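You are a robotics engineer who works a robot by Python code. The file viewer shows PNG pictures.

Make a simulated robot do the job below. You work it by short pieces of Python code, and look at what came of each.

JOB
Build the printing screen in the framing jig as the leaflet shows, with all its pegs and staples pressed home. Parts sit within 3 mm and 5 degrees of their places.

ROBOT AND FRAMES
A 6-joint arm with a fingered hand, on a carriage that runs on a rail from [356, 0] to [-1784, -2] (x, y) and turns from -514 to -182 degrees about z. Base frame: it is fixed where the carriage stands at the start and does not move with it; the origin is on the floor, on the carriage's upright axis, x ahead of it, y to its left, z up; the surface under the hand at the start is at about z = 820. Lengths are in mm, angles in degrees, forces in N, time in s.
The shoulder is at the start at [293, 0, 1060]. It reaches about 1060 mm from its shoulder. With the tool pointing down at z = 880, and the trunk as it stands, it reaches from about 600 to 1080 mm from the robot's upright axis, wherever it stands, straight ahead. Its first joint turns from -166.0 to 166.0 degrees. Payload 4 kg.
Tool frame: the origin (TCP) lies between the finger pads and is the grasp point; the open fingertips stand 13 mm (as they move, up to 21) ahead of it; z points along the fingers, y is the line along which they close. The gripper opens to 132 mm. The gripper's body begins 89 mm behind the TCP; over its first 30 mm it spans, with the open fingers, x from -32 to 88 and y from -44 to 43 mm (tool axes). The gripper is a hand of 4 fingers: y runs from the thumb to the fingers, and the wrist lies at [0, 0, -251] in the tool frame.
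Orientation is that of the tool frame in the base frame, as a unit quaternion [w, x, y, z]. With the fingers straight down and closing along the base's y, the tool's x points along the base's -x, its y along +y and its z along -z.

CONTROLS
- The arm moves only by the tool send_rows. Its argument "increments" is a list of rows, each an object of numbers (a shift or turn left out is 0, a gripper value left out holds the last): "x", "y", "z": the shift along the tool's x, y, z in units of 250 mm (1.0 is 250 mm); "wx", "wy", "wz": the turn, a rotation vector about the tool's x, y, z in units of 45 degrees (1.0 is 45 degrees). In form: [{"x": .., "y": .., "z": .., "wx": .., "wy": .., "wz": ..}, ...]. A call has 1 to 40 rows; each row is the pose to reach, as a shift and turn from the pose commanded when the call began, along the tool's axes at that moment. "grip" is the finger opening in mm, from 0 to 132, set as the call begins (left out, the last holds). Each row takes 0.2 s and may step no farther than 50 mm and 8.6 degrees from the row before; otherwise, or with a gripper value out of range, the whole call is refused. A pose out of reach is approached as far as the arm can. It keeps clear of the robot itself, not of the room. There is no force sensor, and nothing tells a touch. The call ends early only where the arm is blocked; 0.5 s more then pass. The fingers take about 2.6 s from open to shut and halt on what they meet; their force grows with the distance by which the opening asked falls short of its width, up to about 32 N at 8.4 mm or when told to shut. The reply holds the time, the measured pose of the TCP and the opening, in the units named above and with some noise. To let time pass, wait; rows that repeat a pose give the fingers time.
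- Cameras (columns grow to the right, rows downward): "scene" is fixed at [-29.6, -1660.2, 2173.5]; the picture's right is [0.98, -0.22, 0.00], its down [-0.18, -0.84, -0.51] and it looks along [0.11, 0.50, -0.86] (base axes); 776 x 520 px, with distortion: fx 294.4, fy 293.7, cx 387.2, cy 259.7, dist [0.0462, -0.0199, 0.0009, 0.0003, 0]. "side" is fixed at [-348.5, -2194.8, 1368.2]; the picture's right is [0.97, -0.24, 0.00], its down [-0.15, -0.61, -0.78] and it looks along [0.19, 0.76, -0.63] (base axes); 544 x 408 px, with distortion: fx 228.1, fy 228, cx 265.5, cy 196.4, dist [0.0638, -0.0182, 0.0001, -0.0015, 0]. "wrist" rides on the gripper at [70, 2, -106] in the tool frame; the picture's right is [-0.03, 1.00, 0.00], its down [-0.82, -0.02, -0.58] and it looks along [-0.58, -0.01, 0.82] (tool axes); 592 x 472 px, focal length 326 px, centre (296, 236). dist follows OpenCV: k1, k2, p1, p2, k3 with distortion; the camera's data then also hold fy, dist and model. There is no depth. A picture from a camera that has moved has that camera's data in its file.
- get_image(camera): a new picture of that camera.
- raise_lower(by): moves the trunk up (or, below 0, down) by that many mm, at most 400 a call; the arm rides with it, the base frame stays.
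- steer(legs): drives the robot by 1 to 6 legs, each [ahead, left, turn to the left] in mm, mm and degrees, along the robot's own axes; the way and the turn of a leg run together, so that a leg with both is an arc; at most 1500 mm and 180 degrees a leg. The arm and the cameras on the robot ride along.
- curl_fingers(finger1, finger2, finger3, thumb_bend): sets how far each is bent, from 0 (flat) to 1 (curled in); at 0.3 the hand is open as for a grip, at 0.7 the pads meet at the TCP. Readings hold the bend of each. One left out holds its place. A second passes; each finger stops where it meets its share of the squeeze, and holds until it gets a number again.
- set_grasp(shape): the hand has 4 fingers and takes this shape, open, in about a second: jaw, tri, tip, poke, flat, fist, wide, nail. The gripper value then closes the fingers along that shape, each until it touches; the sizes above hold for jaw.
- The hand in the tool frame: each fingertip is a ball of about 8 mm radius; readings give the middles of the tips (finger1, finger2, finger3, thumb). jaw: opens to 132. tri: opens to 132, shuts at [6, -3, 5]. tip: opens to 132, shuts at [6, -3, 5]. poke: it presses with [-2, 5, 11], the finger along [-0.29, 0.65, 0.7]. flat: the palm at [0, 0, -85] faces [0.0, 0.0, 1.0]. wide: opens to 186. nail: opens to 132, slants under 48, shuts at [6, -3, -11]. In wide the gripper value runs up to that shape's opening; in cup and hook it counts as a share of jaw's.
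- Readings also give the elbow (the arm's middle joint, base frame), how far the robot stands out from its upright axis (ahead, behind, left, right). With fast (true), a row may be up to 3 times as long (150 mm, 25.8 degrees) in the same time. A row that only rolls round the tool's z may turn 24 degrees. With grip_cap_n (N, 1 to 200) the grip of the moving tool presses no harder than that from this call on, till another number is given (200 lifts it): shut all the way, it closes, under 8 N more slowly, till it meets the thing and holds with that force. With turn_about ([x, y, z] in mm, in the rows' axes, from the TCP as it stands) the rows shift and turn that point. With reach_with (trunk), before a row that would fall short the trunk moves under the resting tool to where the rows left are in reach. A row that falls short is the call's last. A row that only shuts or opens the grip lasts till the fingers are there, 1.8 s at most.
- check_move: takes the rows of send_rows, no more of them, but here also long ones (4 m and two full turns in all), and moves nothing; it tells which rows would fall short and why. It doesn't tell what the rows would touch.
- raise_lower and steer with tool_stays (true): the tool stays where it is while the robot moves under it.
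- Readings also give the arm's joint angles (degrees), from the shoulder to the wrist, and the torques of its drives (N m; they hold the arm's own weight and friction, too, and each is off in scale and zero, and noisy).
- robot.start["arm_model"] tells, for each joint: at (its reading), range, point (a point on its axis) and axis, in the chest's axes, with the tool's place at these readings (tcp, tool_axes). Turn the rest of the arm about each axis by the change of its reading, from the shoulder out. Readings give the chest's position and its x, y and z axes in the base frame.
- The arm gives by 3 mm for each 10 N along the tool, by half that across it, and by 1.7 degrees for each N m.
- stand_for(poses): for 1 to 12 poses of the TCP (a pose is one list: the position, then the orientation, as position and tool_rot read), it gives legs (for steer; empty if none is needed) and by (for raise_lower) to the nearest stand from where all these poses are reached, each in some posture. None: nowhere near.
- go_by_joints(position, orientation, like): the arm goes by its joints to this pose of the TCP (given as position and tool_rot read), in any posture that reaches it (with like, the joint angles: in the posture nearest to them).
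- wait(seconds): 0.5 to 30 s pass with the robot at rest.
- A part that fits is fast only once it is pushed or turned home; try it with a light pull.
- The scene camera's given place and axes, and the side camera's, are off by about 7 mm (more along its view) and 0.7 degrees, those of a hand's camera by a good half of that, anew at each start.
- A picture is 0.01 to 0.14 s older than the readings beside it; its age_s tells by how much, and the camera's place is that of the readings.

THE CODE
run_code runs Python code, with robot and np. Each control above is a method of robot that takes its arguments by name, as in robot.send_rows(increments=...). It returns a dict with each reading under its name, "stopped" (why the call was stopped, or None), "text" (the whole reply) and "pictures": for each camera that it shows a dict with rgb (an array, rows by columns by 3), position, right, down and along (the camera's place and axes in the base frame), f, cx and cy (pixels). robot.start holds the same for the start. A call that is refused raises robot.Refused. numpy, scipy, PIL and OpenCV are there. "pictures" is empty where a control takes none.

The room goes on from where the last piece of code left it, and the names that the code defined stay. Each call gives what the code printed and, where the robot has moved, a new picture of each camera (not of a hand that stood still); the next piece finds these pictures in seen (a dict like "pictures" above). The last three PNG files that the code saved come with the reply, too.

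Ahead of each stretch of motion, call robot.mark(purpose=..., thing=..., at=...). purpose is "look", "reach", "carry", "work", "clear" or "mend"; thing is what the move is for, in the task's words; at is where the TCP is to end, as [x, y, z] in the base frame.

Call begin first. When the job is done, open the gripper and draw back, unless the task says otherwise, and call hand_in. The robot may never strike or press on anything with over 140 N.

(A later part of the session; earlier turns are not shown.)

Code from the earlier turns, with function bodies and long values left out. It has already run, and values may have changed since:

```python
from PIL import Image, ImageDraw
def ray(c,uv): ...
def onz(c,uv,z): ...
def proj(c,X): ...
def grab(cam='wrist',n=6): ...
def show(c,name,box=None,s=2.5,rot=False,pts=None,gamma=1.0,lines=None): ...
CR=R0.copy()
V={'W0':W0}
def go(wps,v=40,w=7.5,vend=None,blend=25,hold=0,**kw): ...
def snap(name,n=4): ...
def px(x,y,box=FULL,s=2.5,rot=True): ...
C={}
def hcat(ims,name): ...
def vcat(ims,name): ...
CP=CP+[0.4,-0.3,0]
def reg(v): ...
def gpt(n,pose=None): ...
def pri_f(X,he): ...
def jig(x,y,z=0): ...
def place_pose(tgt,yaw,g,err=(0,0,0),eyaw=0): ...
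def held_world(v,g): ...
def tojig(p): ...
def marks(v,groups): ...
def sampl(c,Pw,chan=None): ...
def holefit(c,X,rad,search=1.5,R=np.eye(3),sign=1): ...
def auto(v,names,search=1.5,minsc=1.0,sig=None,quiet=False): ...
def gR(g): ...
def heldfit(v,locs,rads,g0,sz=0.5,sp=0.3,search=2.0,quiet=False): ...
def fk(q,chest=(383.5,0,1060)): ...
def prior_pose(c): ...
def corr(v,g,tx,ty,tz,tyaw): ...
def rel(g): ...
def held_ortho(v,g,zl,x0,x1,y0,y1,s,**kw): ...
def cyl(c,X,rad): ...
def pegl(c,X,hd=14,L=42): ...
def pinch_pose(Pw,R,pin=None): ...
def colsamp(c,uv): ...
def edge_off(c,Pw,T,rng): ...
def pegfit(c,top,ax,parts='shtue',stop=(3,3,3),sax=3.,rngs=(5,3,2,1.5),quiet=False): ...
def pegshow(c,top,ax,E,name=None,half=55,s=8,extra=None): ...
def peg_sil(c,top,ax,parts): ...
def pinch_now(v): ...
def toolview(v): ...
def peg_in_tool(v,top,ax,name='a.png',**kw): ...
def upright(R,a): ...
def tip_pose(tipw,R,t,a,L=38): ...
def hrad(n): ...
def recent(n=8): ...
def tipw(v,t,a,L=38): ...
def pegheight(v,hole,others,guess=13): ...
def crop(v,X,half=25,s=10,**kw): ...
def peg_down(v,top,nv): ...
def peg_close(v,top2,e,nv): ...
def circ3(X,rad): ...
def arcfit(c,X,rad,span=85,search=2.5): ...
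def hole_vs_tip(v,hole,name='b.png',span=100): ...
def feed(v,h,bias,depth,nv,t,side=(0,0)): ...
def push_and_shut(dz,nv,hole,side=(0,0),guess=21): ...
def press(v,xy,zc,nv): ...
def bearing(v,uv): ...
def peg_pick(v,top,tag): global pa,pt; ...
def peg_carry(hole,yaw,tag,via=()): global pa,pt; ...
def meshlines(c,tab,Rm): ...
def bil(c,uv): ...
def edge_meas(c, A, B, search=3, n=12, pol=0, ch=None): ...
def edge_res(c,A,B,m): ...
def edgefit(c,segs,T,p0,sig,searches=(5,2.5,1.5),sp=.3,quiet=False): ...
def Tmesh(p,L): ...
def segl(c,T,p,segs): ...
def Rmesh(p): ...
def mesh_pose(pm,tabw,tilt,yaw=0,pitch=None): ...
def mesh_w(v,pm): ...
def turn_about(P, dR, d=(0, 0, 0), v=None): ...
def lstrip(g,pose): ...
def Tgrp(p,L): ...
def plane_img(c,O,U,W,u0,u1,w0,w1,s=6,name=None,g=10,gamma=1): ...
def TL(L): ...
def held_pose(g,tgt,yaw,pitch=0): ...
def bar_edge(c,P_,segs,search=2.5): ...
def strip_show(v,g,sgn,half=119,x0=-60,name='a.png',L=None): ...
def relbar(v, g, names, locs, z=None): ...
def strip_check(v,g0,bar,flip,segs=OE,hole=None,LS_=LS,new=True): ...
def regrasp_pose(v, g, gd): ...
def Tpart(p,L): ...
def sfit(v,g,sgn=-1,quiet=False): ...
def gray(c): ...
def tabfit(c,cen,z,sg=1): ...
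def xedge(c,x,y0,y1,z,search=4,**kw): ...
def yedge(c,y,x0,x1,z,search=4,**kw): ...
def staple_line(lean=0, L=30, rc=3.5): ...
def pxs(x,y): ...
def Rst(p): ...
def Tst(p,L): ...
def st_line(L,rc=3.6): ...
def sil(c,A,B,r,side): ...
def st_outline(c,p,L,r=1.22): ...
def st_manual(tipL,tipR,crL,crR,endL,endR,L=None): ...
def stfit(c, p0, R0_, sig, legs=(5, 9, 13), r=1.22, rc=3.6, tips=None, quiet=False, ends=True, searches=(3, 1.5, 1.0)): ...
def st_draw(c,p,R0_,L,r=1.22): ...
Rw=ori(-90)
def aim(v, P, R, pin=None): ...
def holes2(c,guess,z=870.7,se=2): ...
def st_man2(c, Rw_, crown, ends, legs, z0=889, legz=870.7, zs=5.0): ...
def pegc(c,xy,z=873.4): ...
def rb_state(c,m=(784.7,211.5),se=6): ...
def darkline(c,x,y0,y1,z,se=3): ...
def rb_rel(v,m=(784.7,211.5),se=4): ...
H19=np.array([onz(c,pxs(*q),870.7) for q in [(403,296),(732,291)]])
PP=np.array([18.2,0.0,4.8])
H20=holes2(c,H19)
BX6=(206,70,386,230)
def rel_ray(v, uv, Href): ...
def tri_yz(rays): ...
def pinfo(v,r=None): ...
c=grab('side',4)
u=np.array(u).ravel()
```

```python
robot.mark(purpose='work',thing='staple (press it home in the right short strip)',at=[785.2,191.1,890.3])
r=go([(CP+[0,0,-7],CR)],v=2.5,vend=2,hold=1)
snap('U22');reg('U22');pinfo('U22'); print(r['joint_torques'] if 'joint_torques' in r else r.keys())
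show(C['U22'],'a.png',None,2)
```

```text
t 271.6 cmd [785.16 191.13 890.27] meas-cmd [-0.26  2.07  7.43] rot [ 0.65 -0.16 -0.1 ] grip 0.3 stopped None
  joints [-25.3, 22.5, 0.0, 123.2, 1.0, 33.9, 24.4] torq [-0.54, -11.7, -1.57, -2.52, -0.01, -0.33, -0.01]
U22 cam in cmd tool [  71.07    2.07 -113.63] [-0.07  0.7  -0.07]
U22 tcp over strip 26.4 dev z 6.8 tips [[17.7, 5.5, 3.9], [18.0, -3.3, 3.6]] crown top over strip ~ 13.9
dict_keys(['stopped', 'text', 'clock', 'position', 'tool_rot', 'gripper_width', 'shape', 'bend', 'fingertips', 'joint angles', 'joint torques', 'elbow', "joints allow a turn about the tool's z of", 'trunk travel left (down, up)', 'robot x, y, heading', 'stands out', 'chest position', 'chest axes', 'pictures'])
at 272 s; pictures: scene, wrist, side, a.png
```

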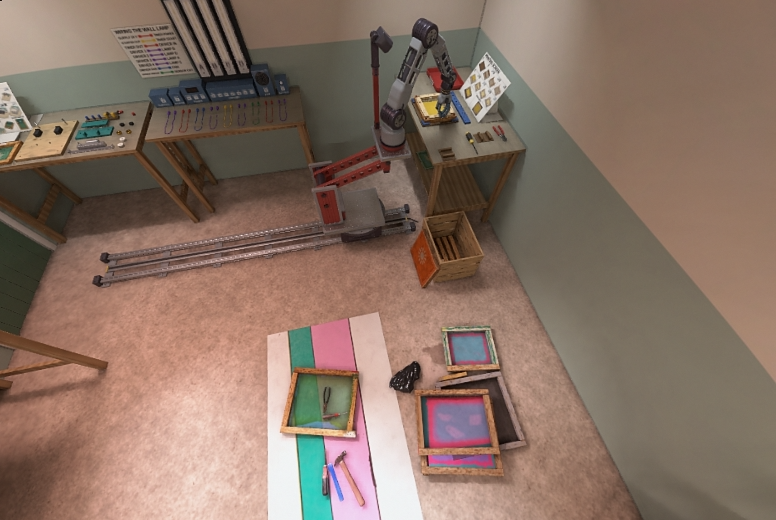

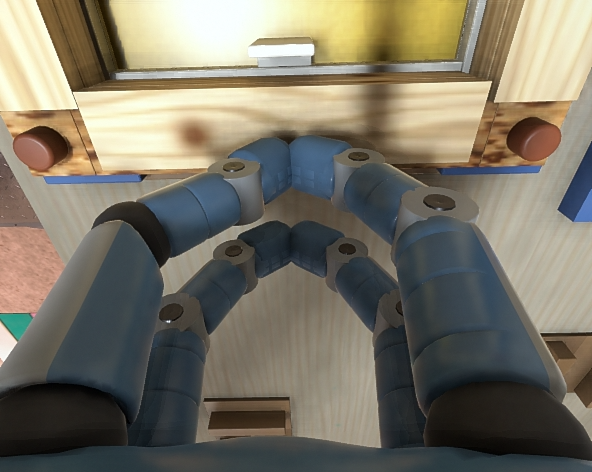

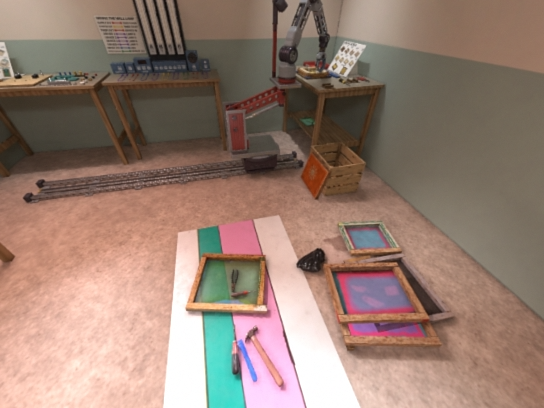

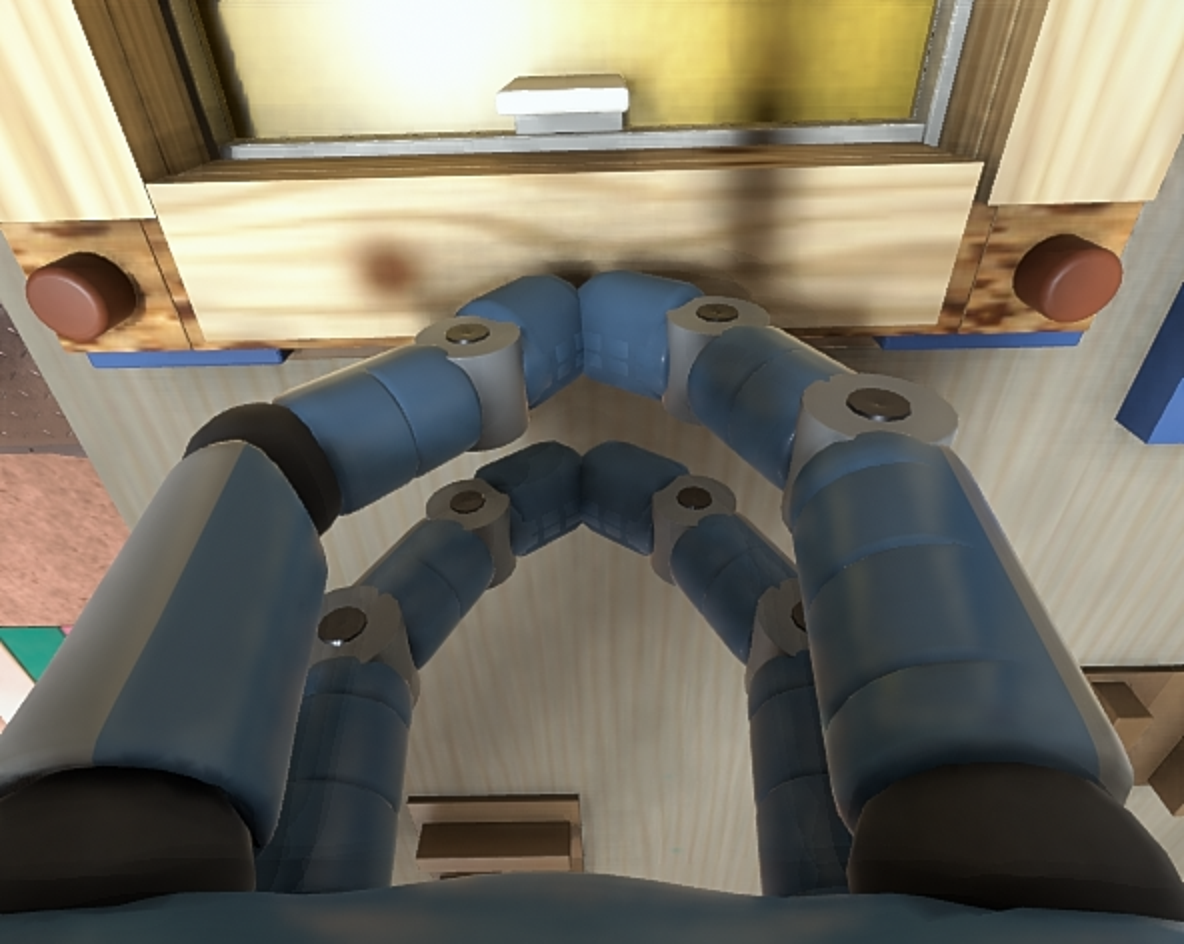

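```python
r=go([(CP+[0,0,-8],CR)],v=2.5,vend=2,hold=1)
snap('U23');reg('U23');pinfo('U23')
show(C['U23'],'a.png',None,2)
```

```text
t 272.7 cmd [785.16 191.13 882.27] meas-cmd [ 0.74  2.27 14.33] rot [ 1.05 -0.24 -0.1 ] grip 0.3 stopped None
  joints [-25.2, 22.6, 0.0, 123.4, 1.6, 33.3, 23.7] torq [-0.9, -3.09, -1.1, 1.2, 0.1, -0.61, 0.02]
U23 cam in cmd tool [  70.57    1.37 -120.63] [-0.1   1.16 -0.08]
U23 tcp over strip 25.0 dev z 13.5 tips [[17.7, 5.5, 3.9], [17.8, -4.1, 3.2]] crown top over strip ~ 12.8
at 273 s; pictures: scene, wrist, side, a.png
```

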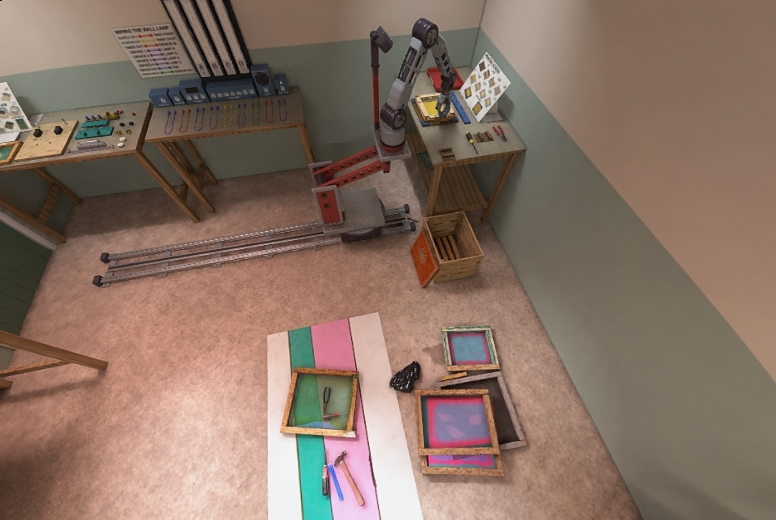

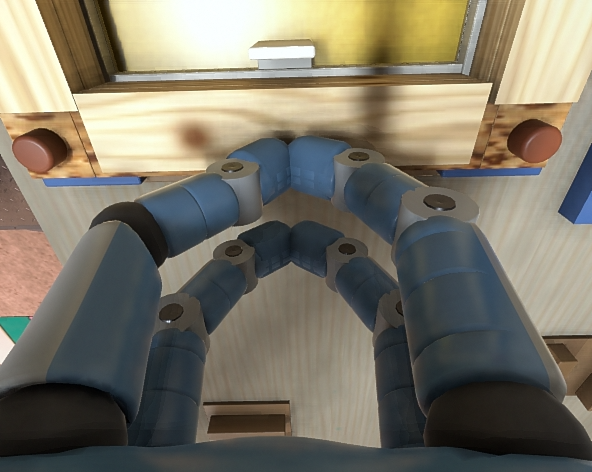

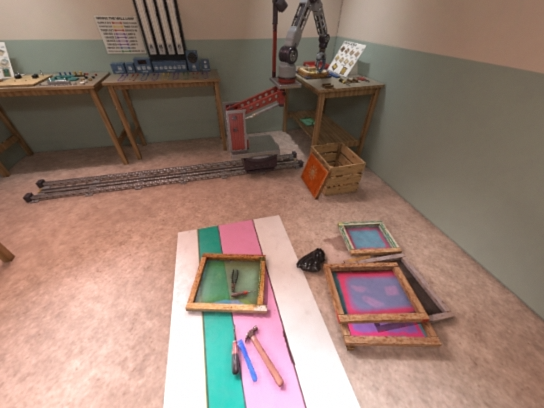

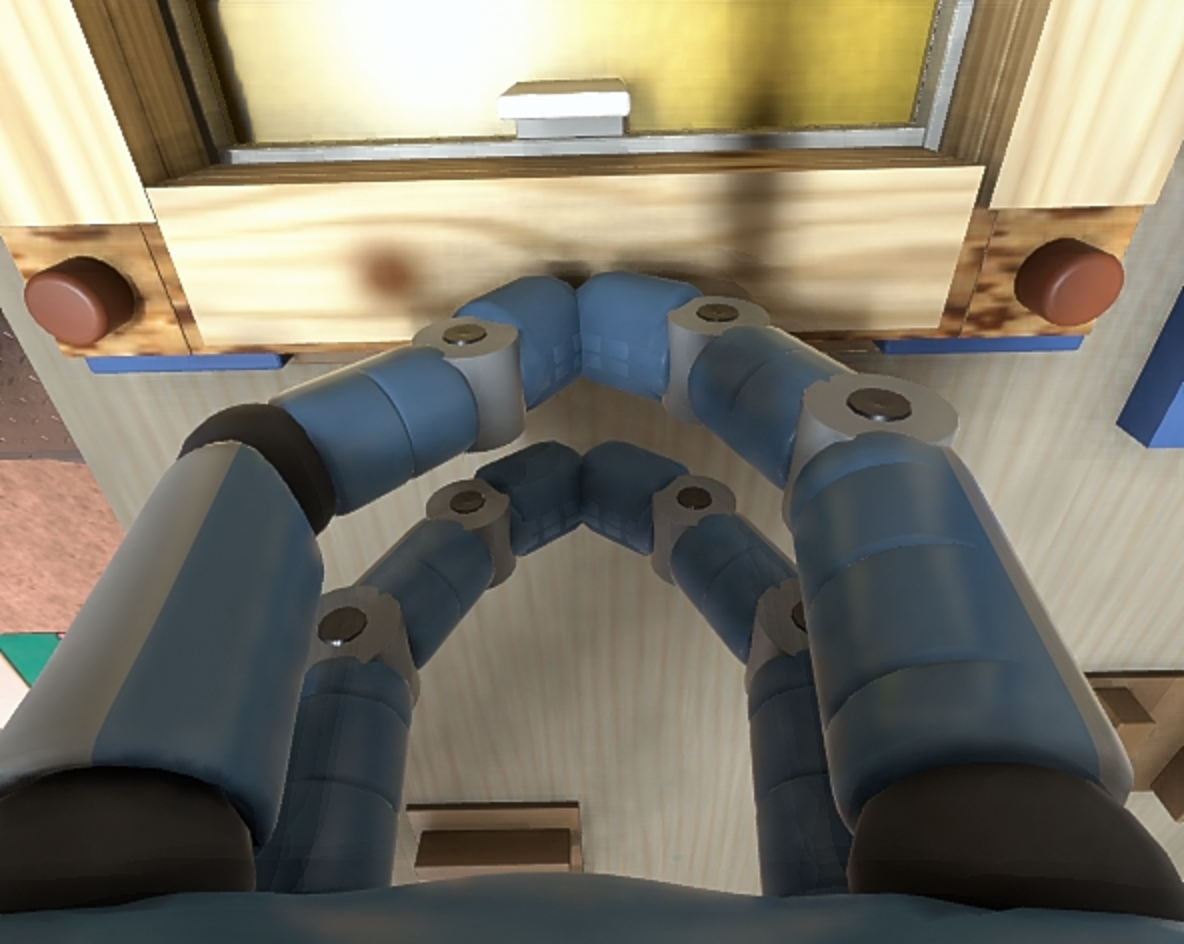

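```python
r=go([(CP+[0,0,-5],CR)],v=2.5,vend=2,hold=1)
snap('U24');reg('U24');pinfo('U24')
for v in ['U20','U21','U22','U23','U24']:
    c=C[v]; ft=np.array(V[v]['r']['fingertips'])
    p=c['tp']+c['tR']@ft[[0,3]].mean(0); print(v,p, V[v]['r']['position'], c.get('rms'))
show(C['U24'],'a.png',None,2)
```

```text
t 273.7 cmd [785.16 191.13 877.27] meas-cmd [ 1.44  2.07 16.93] rot [ 1.7  -0.24  0.22] grip 0.3 stopped None
  joints [-25.0, 22.7, 0.0, 123.5, 2.4, 33.0, 22.7] torq [-0.71, 1.24, -1.28, 3.03, -0.05, -0.95, 0.0]
U24 cam in cmd tool [  69.77    1.66 -126.63] [-0.14  1.48 -0.18]
U24 tcp over strip 24.0 dev z 17.5 tips [[17.8, 4.4, 2.9], [17.8, -4.1, 3.2]] crown top over strip ~ 12.3
U20 [784.41 210.75 904.94] [783.6, 192.5, 910.1] None
U21 [786.7  210.3  898.32] [786.0, 193.4, 901.0] None
U22 [786.25 211.02 893.56] [784.9, 193.2, 897.7] None
U23 [786.31 211.27 892.53] [785.9, 193.4, 896.6] None
U24 [786.   211.37 892.17] [786.6, 193.2, 894.2] None
at 274 s; pictures: scene, wrist, side, a.png
```

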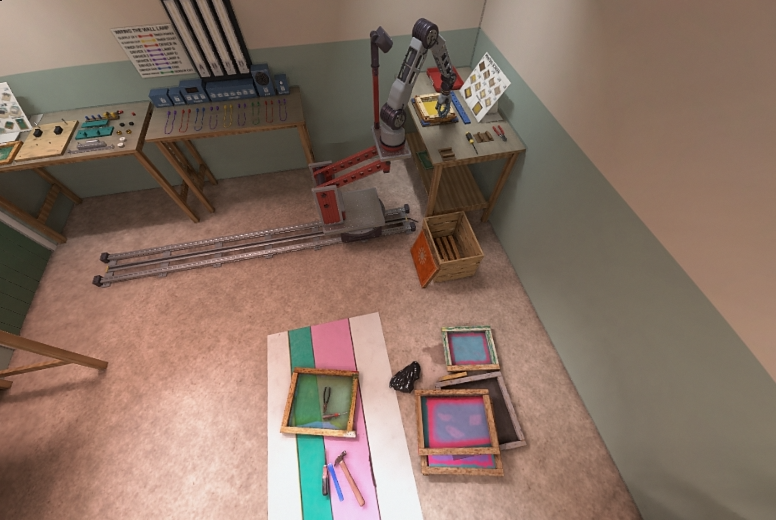

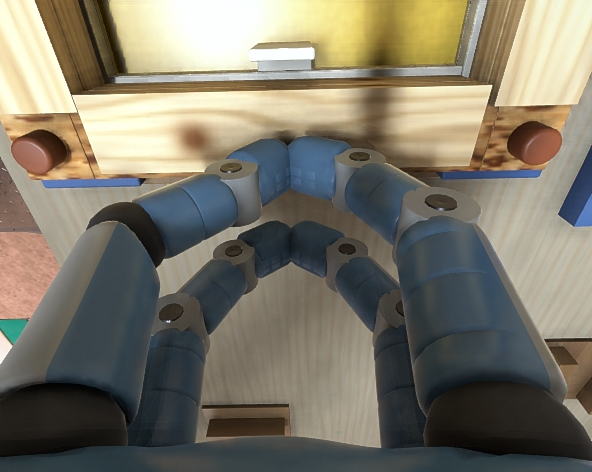

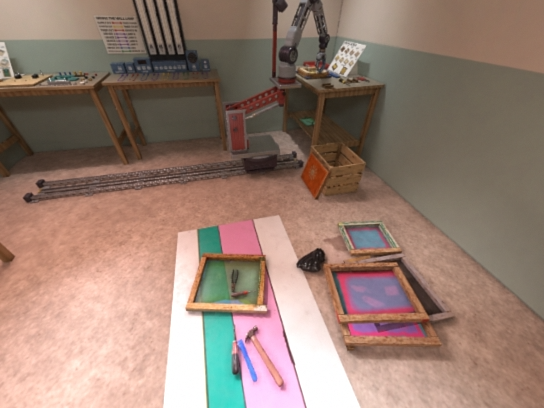

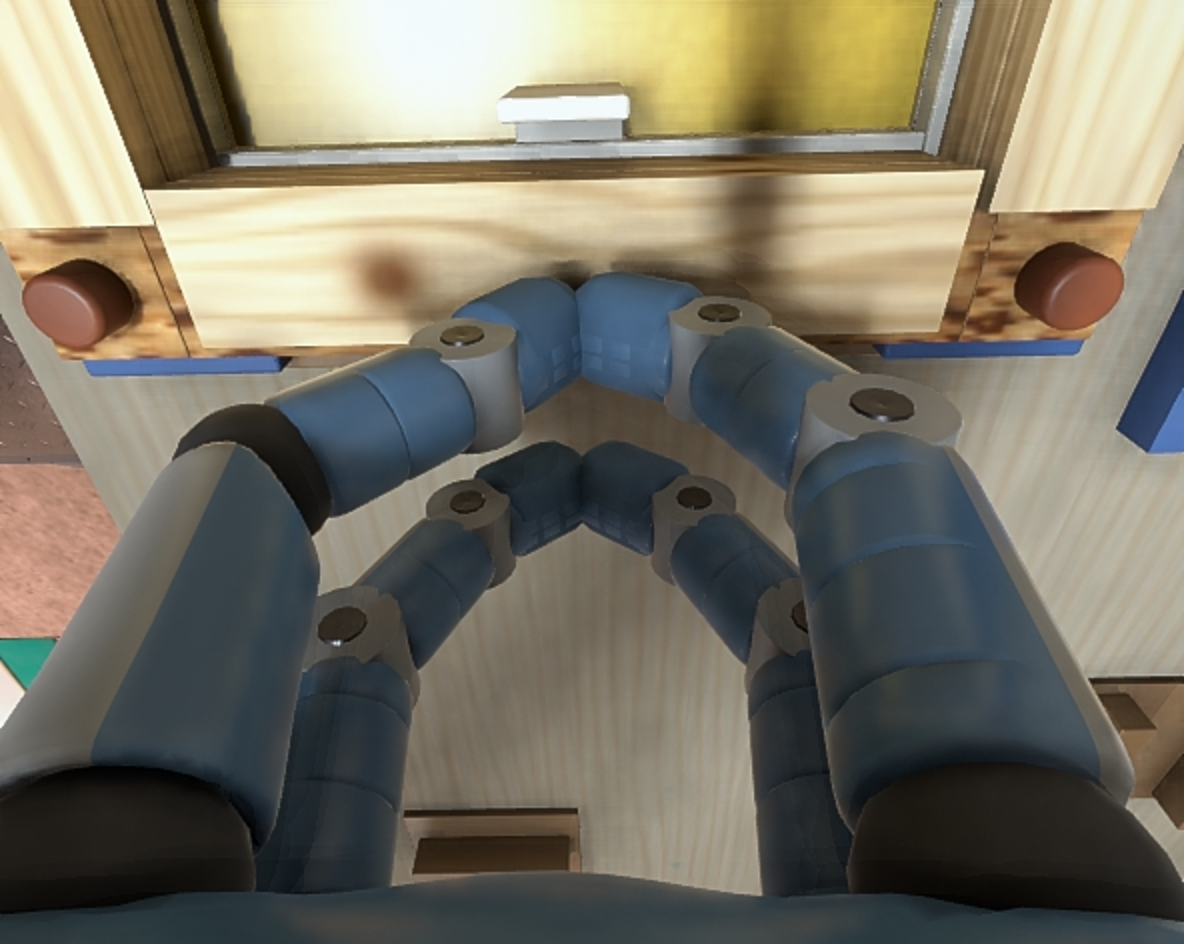

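```python
robot.mark(purpose='clear',thing='staple in the right short strip',at=[785.2,191.1,912])
r=go([(np.array([785.16,191.13,901]),CR)],v=10,vend=10)
r=go([(np.array([785.16,191.13,912]),CR)],v=4,vend=3,grip=33,hold=1)
snap('U25');reg('U25')
BOX=(226,90,366,210)
show(C['U25'],'a.png',BOX,8)
show(C['U25'],'b.png',None,2)
```

```text
t 274.7 cmd [785.16 191.13 901.  ] meas-cmd [-0.36  0.57 -0.9 ] rot [ 0.24  0.08 -0.02] grip 0.3 stopped None
  joints [-25.4, 22.0, 0.0, 123.2, 0.3, 34.8, 25.1] torq [-0.37, -18.25, -0.96, -6.5, -0.2, 0.06, 0.05]
t 275.7 cmd [785.16 191.13 912.  ] meas-cmd [-1.16 -0.33  1.  ] rot [ 0.08  0.08 -0.02] grip 32.0 stopped None
  joints [-25.5, 20.9, 0.0, 122.8, 0.2, 36.4, 25.2] torq [-0.45, -17.69, -1.28, -6.98, -0.11, 0.03, 0.06]
U25 cam in cmd tool [  70.67    0.56 -105.8 ] [ 0.1   0.15 -0.03]
at 276 s; pictures: scene, wrist, side, a.png, b.png
```

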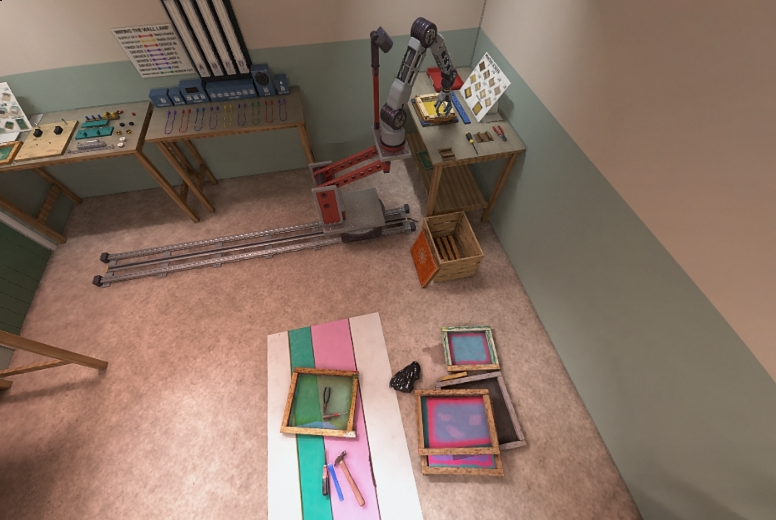

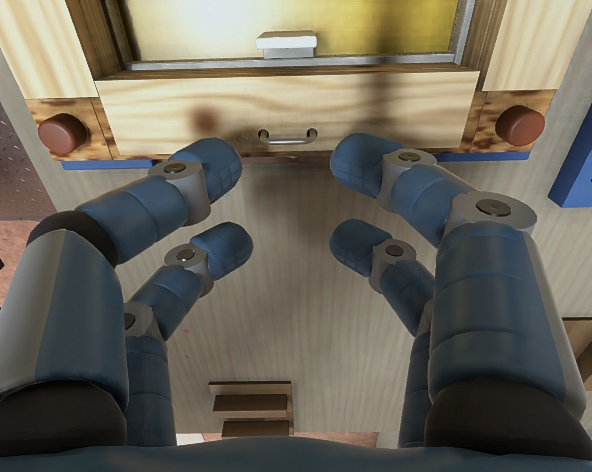

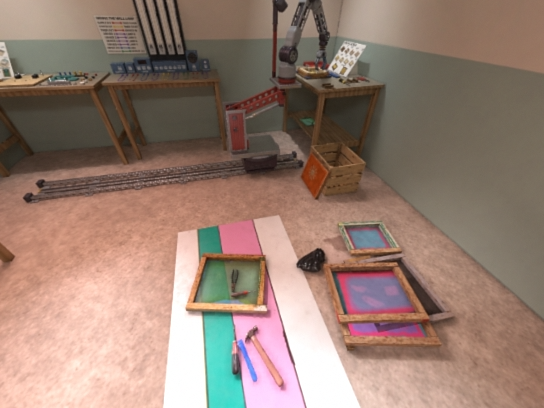

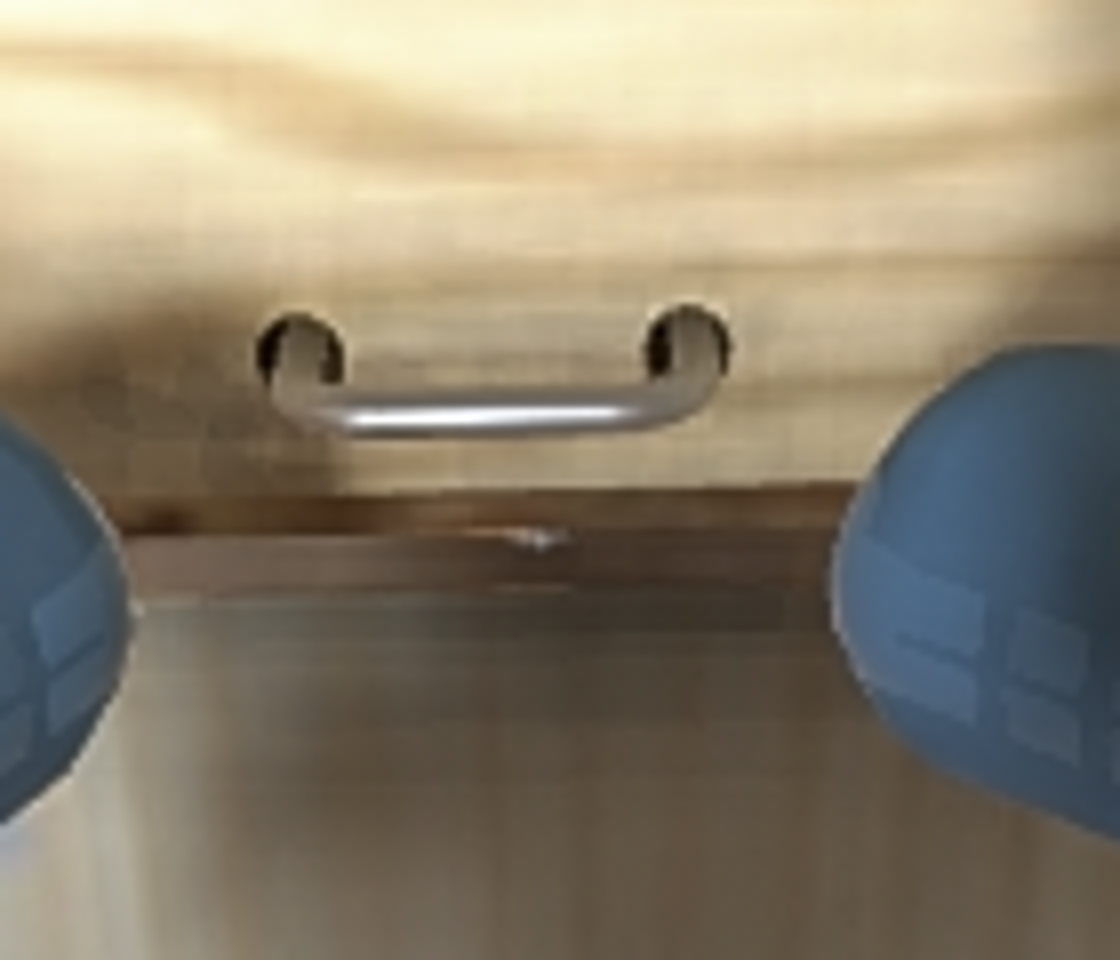

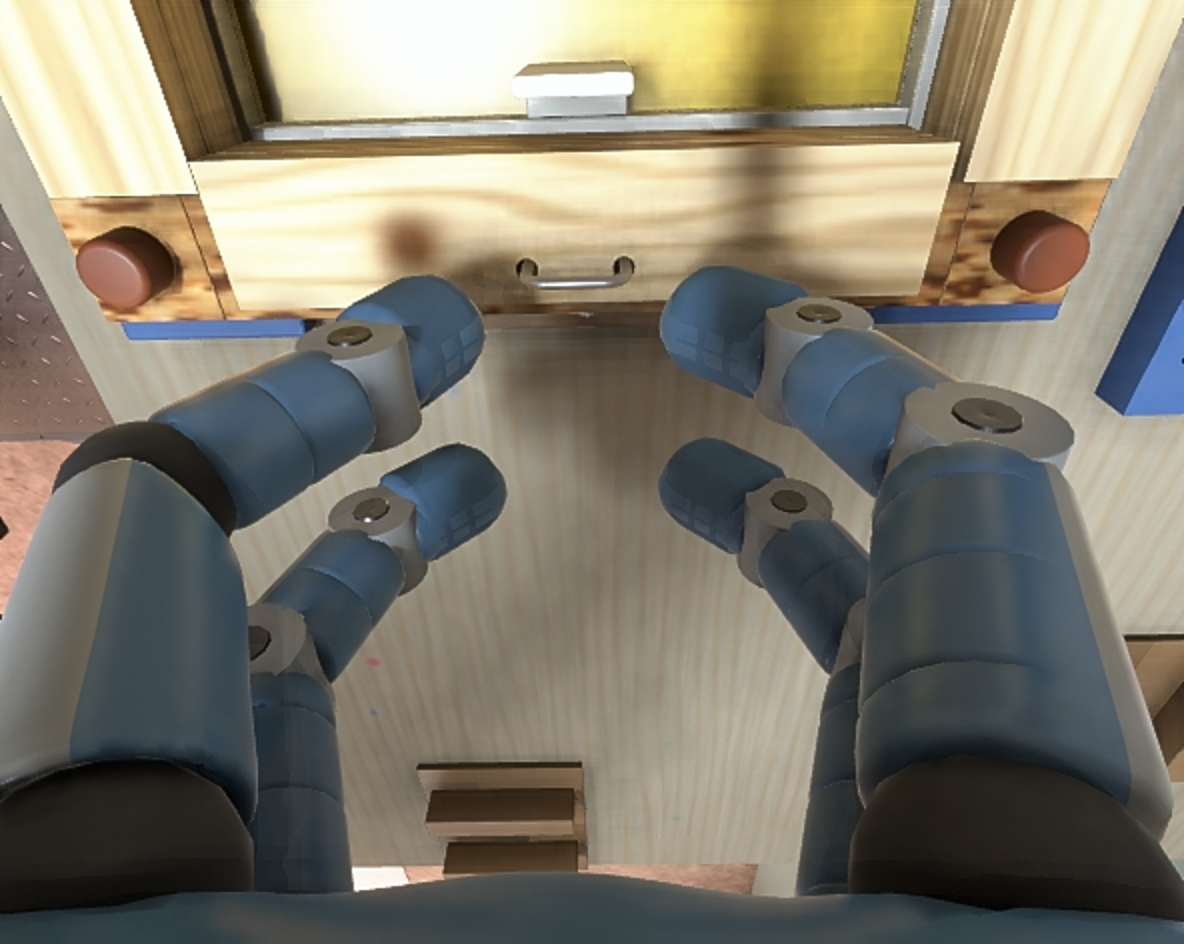

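```python
c=C['U25']
H=holes2(c,[onz(c,pxs(300,357),870.7),onz(c,pxs(688,350),870.7)])
o=c['position']; d=ray(c,pxs(490,413))[0]
for dy in (0,0.5,0.85,1.2):
    t=(H.mean(0)[1]+dy-o[1])/d[1]; print(dy,'crown top over strip',(o+t*d)[2]+1.22-870.7)
print(list(V.keys()))
import glob,os
print(sorted(glob.glob('*.png')))
```

```text
holes [array([801.02, 193.58]), array([781.48, 196.5 ])] [0.6 0.2]
0 crown top over strip -5.947393382309087
0.5 crown top over strip -4.71140442855085
0.85 crown top over strip -3.8462121609201176
1.2 crown top over strip -2.9810198932893854
['W0', 'L', 'A', 'B', 'C1', 'C2', 'C3', 'C4', 'C5', 'D1', 'D2', 'D3', 'D4', 'E1', 'E2', 'E3', 'F1', 'F2', 'F3', 'F4', 'G1', 'G2', 'G3', 'H1', 'H2', 'H3', 'H4', 'H5', 'H6', 'H7', 'I1', 'I2', 'I3', 'I4', 'J1', 'J2', 'J3', 'J4', 'K1', 'K2', 'K3', 'K4', 'K5', 'K6', 'K7', 'K8', 'K9', 'K10', 'K11', 'K12', 'K13', 'M1', 'M2', 'M3', 'M4', 'M5', 'M6', 'M7', 'M8', 'N1', 'N2', 'N3', 'N5', 'N6', 'N7', 'N8', 'O1', 'O2', 'O3', 'O5', 'O6', 'O7', 'O8', 'O9', 'P1', 'P2', 'P3', 'P4', 'P5', 'P6', 'P7', 'Q1', 'Q2', 'Q3', 'Q4', 'Q5', 'Q6', 'Q7', 'Q8', 'Q9', 'R1', 'R2', 'R3', 'R4', 'R5', 'R6', 'R7', 'R8', 'R9', 'S1v', 'S2v', 'S3v', 'S4v', 'S5v', 'S6v', 'S7v', 'T1', 'T2', 'T3', 'T4', 'T5', 'T6', 'T7', 'T8', 'T9', 'U1', 'U2', 'U3', 'U4', 'U5', 'U6', 'U7', 'U8', 'U9', 'U10', 'U11', 'U12', 'U13', 'U14', 'U15', 'U16', 'U17', 'U18', 'U19', 'U20', 'U21', 'U22', 'U23', 'U24', 'U25']
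['a.png', 'b.png', 'c.png']
at 276 s; pictures: none, as the robot has not moved
```

```python
pn=lambda x,y: px(x,y,BOX,8,False)
c=C['U25']
H=holes2(c,[onz(c,pn(300,357),870.7),onz(c,pn(688,350),870.7)])
o=c['position']; d=ray(c,pn(490,413))[0]
for dy in (0,0.5,0.85,1.2):
    t=(H.mean(0)[1]+dy-o[1])/d[1]; print(dy,'crown top over strip',(o+t*d)[2]+1.22-870.7)
show(V['L'],'a.png',None,2.5)
for k in V:
    cc=V[k]; u=proj(cc,np.array([1090,300,880.]))
    dd=(np.array([1090,300,880.])-cc['position'])
    if dd@cc['along']>0 and 0<u[0]<592 and 0<u[1]<472: print(k,np.round(u),round(np.linalg.norm(dd)),end=' | ')
```

```text
holes [array([772.48, 209.71]), array([794.66, 209.72])] [3.2 3.4]
0 crown top over strip 11.121512210234187
0.5 crown top over strip 12.556077505951407
0.85 crown top over strip 13.560273212953348
1.2 crown top over strip 14.564468919955402
W0 [338. 356.] 550 | L [314.  11.] 392 | A [469. 413.] 640 | B [488. 379.] 568 | C1 [483. 462.] 421 | M5 [ 56. 276.] 353 | M6 [ 51. 297.] 349 | M7 [ 52. 285.] 350 | M8 [ 42. 300.] 349 | N5 [394. 273.] 325 | N6 [395. 291.] 323 | N7 [393. 280.] 325 | N8 [396. 292.] 322 | O1 [390. 253.] 184 | O2 [392. 291.] 177 | O3 [394. 291.] 177 | P5 [345. 453.] 384 | P6 [354. 468.] 381 | S4v [424. 446.] 373 | S5v [389. 452.] 366 |
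at 276 s; pictures: a.png
```

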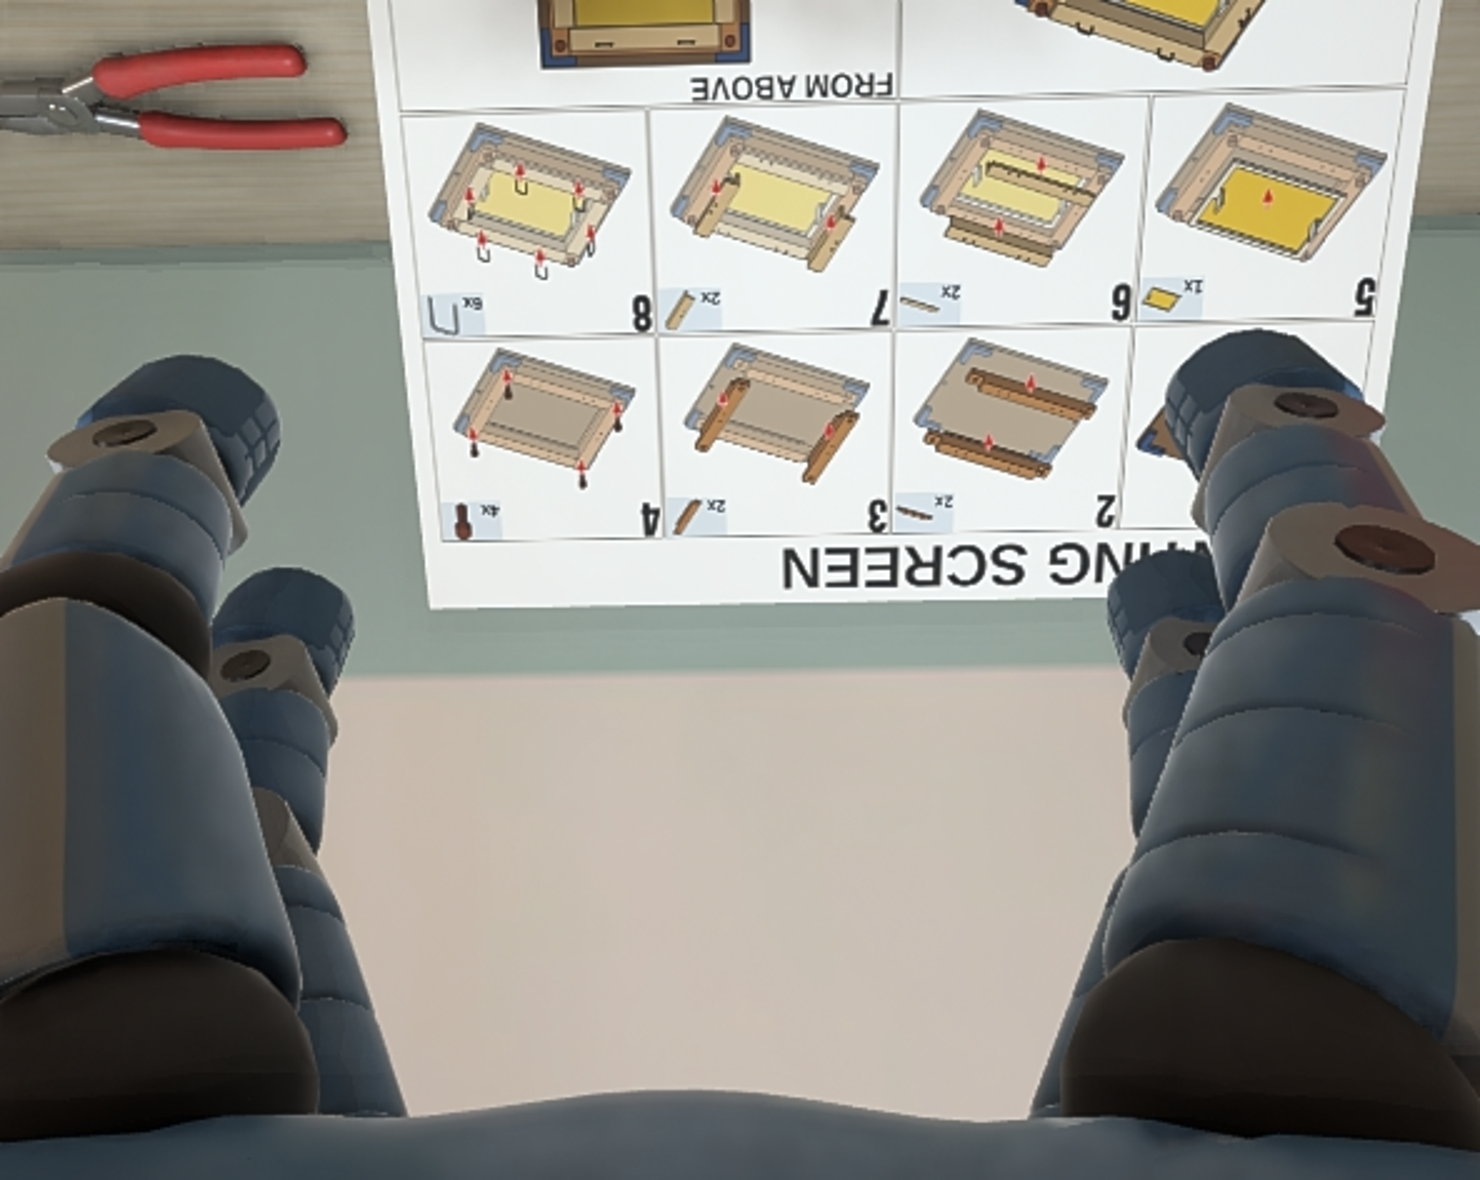

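```python
show(V['O2'],'a.png',None,2,rot=True)
show(V['N6'],'b.png',None,2,rot=True)
show(V['L'],'c.png',(390,0,530,50),9,rot=True)
```

```text
at 276 s; pictures: a.png, b.png, c.png
```

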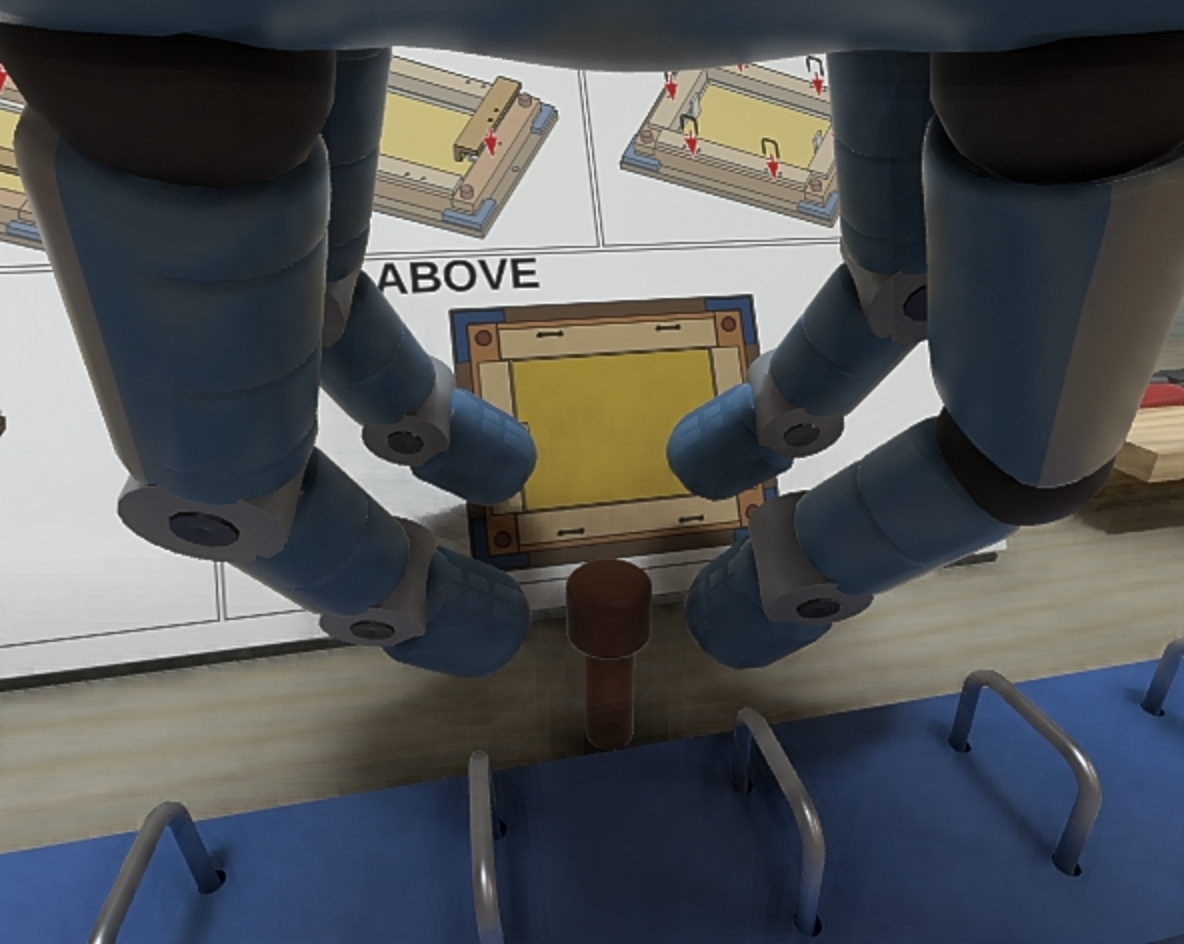

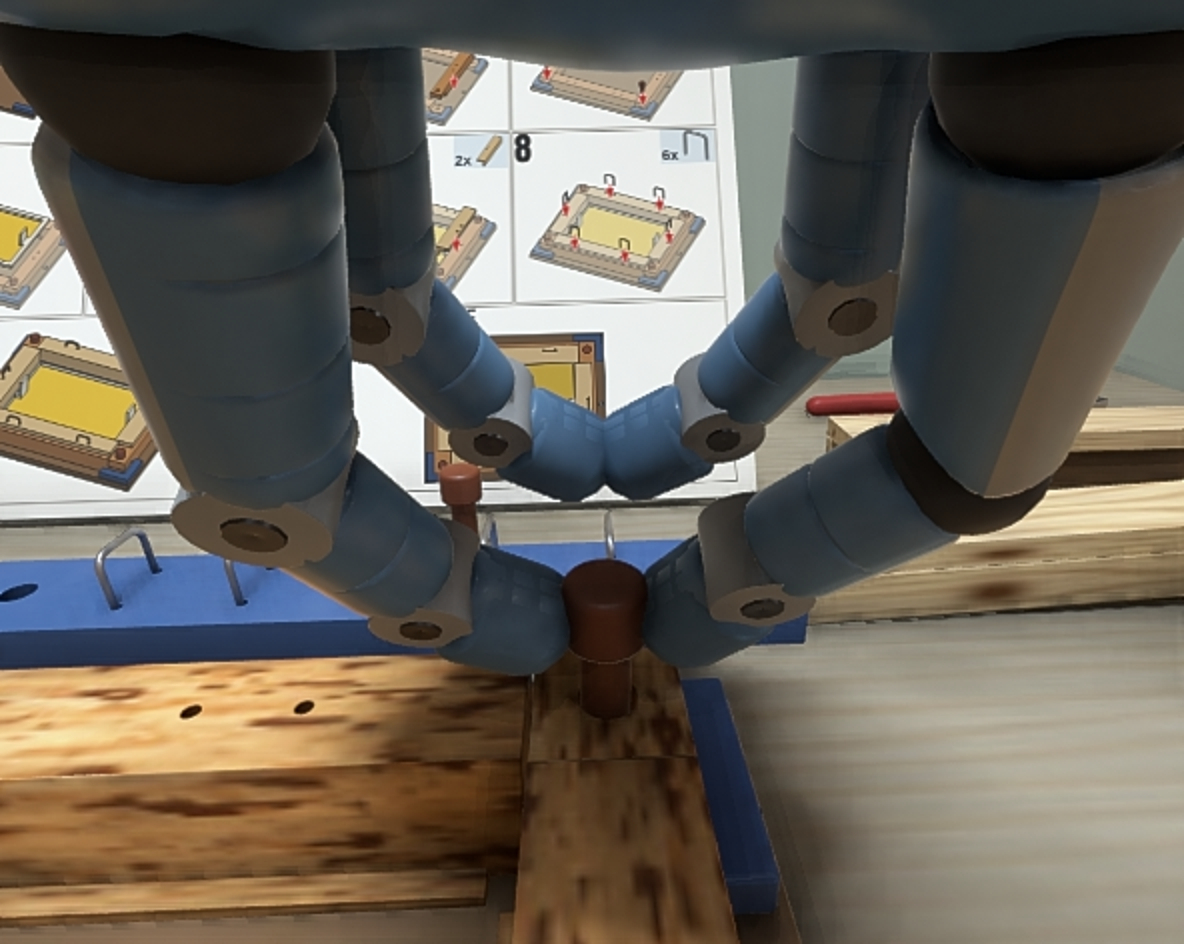

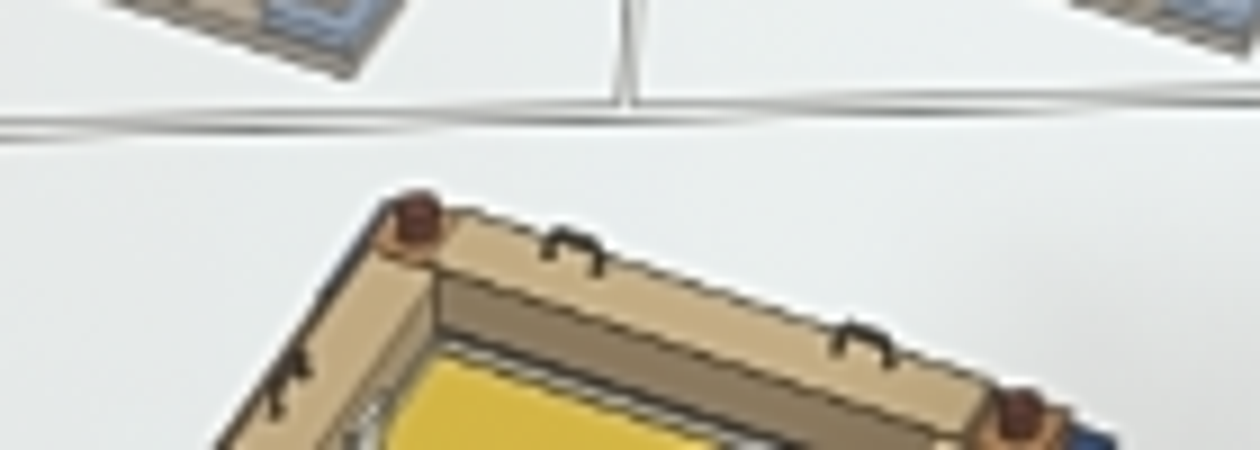

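```python
ims=[]
for k in ['U1','U2','U3','U4','U5','U6','U7','U8']:
    print(k,V[k]['CP'],V[k]['r']['gripper_width'],np.array(V[k]['r']['fingertips'])[[0,3]].tolist(), C[k]['tp'] if k in C else None)
    ims.append(show(V[k],'t.png',(226,90,366,210),3,rot=True))
vcat([hcat(ims[:4]),hcat(ims[4:])]).save('a.png') if False else None
W=ims[0].width;Hh=ims[0].height
im=Image.new('RGB',(W*4,Hh*2))
for i,x in enumerate(ims): im.paste(x,(W*(i%4),Hh*(i//4)))
im.save('a.png'); os.remove('t.png')
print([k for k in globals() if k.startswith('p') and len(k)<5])
```

```text
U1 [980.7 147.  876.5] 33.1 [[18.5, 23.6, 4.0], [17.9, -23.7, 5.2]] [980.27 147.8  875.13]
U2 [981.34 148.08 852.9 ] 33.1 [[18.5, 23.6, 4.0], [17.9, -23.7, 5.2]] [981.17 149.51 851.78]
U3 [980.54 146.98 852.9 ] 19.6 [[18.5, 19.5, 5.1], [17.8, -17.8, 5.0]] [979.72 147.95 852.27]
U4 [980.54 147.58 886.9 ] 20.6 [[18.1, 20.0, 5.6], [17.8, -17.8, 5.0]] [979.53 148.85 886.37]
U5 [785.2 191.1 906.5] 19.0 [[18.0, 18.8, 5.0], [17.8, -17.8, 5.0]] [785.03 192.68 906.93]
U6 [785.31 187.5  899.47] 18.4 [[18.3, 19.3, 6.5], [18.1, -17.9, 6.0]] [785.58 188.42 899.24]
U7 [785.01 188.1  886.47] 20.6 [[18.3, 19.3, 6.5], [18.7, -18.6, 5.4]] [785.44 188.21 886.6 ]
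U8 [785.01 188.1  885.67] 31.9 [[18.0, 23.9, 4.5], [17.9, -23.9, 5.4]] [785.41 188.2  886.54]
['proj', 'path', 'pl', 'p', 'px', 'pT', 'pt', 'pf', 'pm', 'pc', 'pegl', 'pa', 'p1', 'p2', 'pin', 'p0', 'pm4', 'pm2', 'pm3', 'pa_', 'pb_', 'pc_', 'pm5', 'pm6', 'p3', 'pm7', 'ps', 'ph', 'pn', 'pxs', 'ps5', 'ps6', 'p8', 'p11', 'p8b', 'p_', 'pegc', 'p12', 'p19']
at 276 s; pictures: a.png
```

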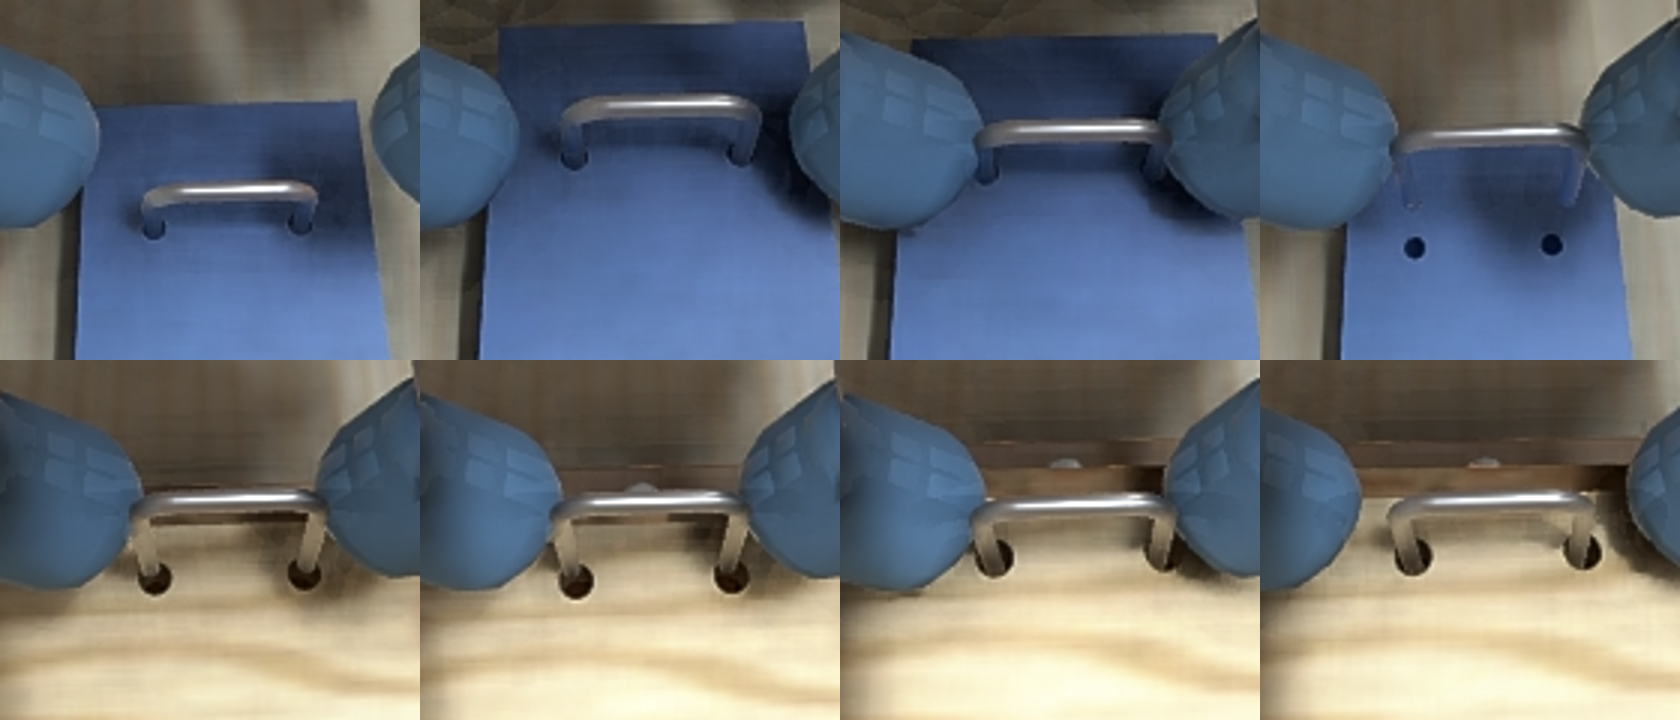

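```python
def rack_hover(k): return np.array([980.7,166+40*(k-1)+1.2-18.5-0.5,873.])
T=rack_hover(2)
robot.mark(purpose='reach',thing='second staple',at=[T[0],T[1],852.4])
r=go([(np.array([955,T[1],908.]),Rw),(T+[0,0,14],Rw),(T,Rw)],v=40,blend=14,vend=5,hold=1)
snap('X1');reg('X1')
show(C['X1'],'a.png',BOX,8,rot=True)
```

```text
t 277.8 cmd [980.7 188.2 873. ] meas-cmd [-0.7  0.6 -1. ] rot [0.08 0.08 0.08] grip 32.4 stopped None
  joints [-17.6, 42.8, 0.0, 88.9, 0.2, 48.3, 17.4] torq [0.07, -27.3, -0.9, -7.35, -0.18, -0.04, 0.1]
X1 cam in cmd tool [  71.1    1.5 -106.5] [ 0.04  0.07 -0.2 ]
at 278 s; pictures: scene, wrist, side, a.png
```

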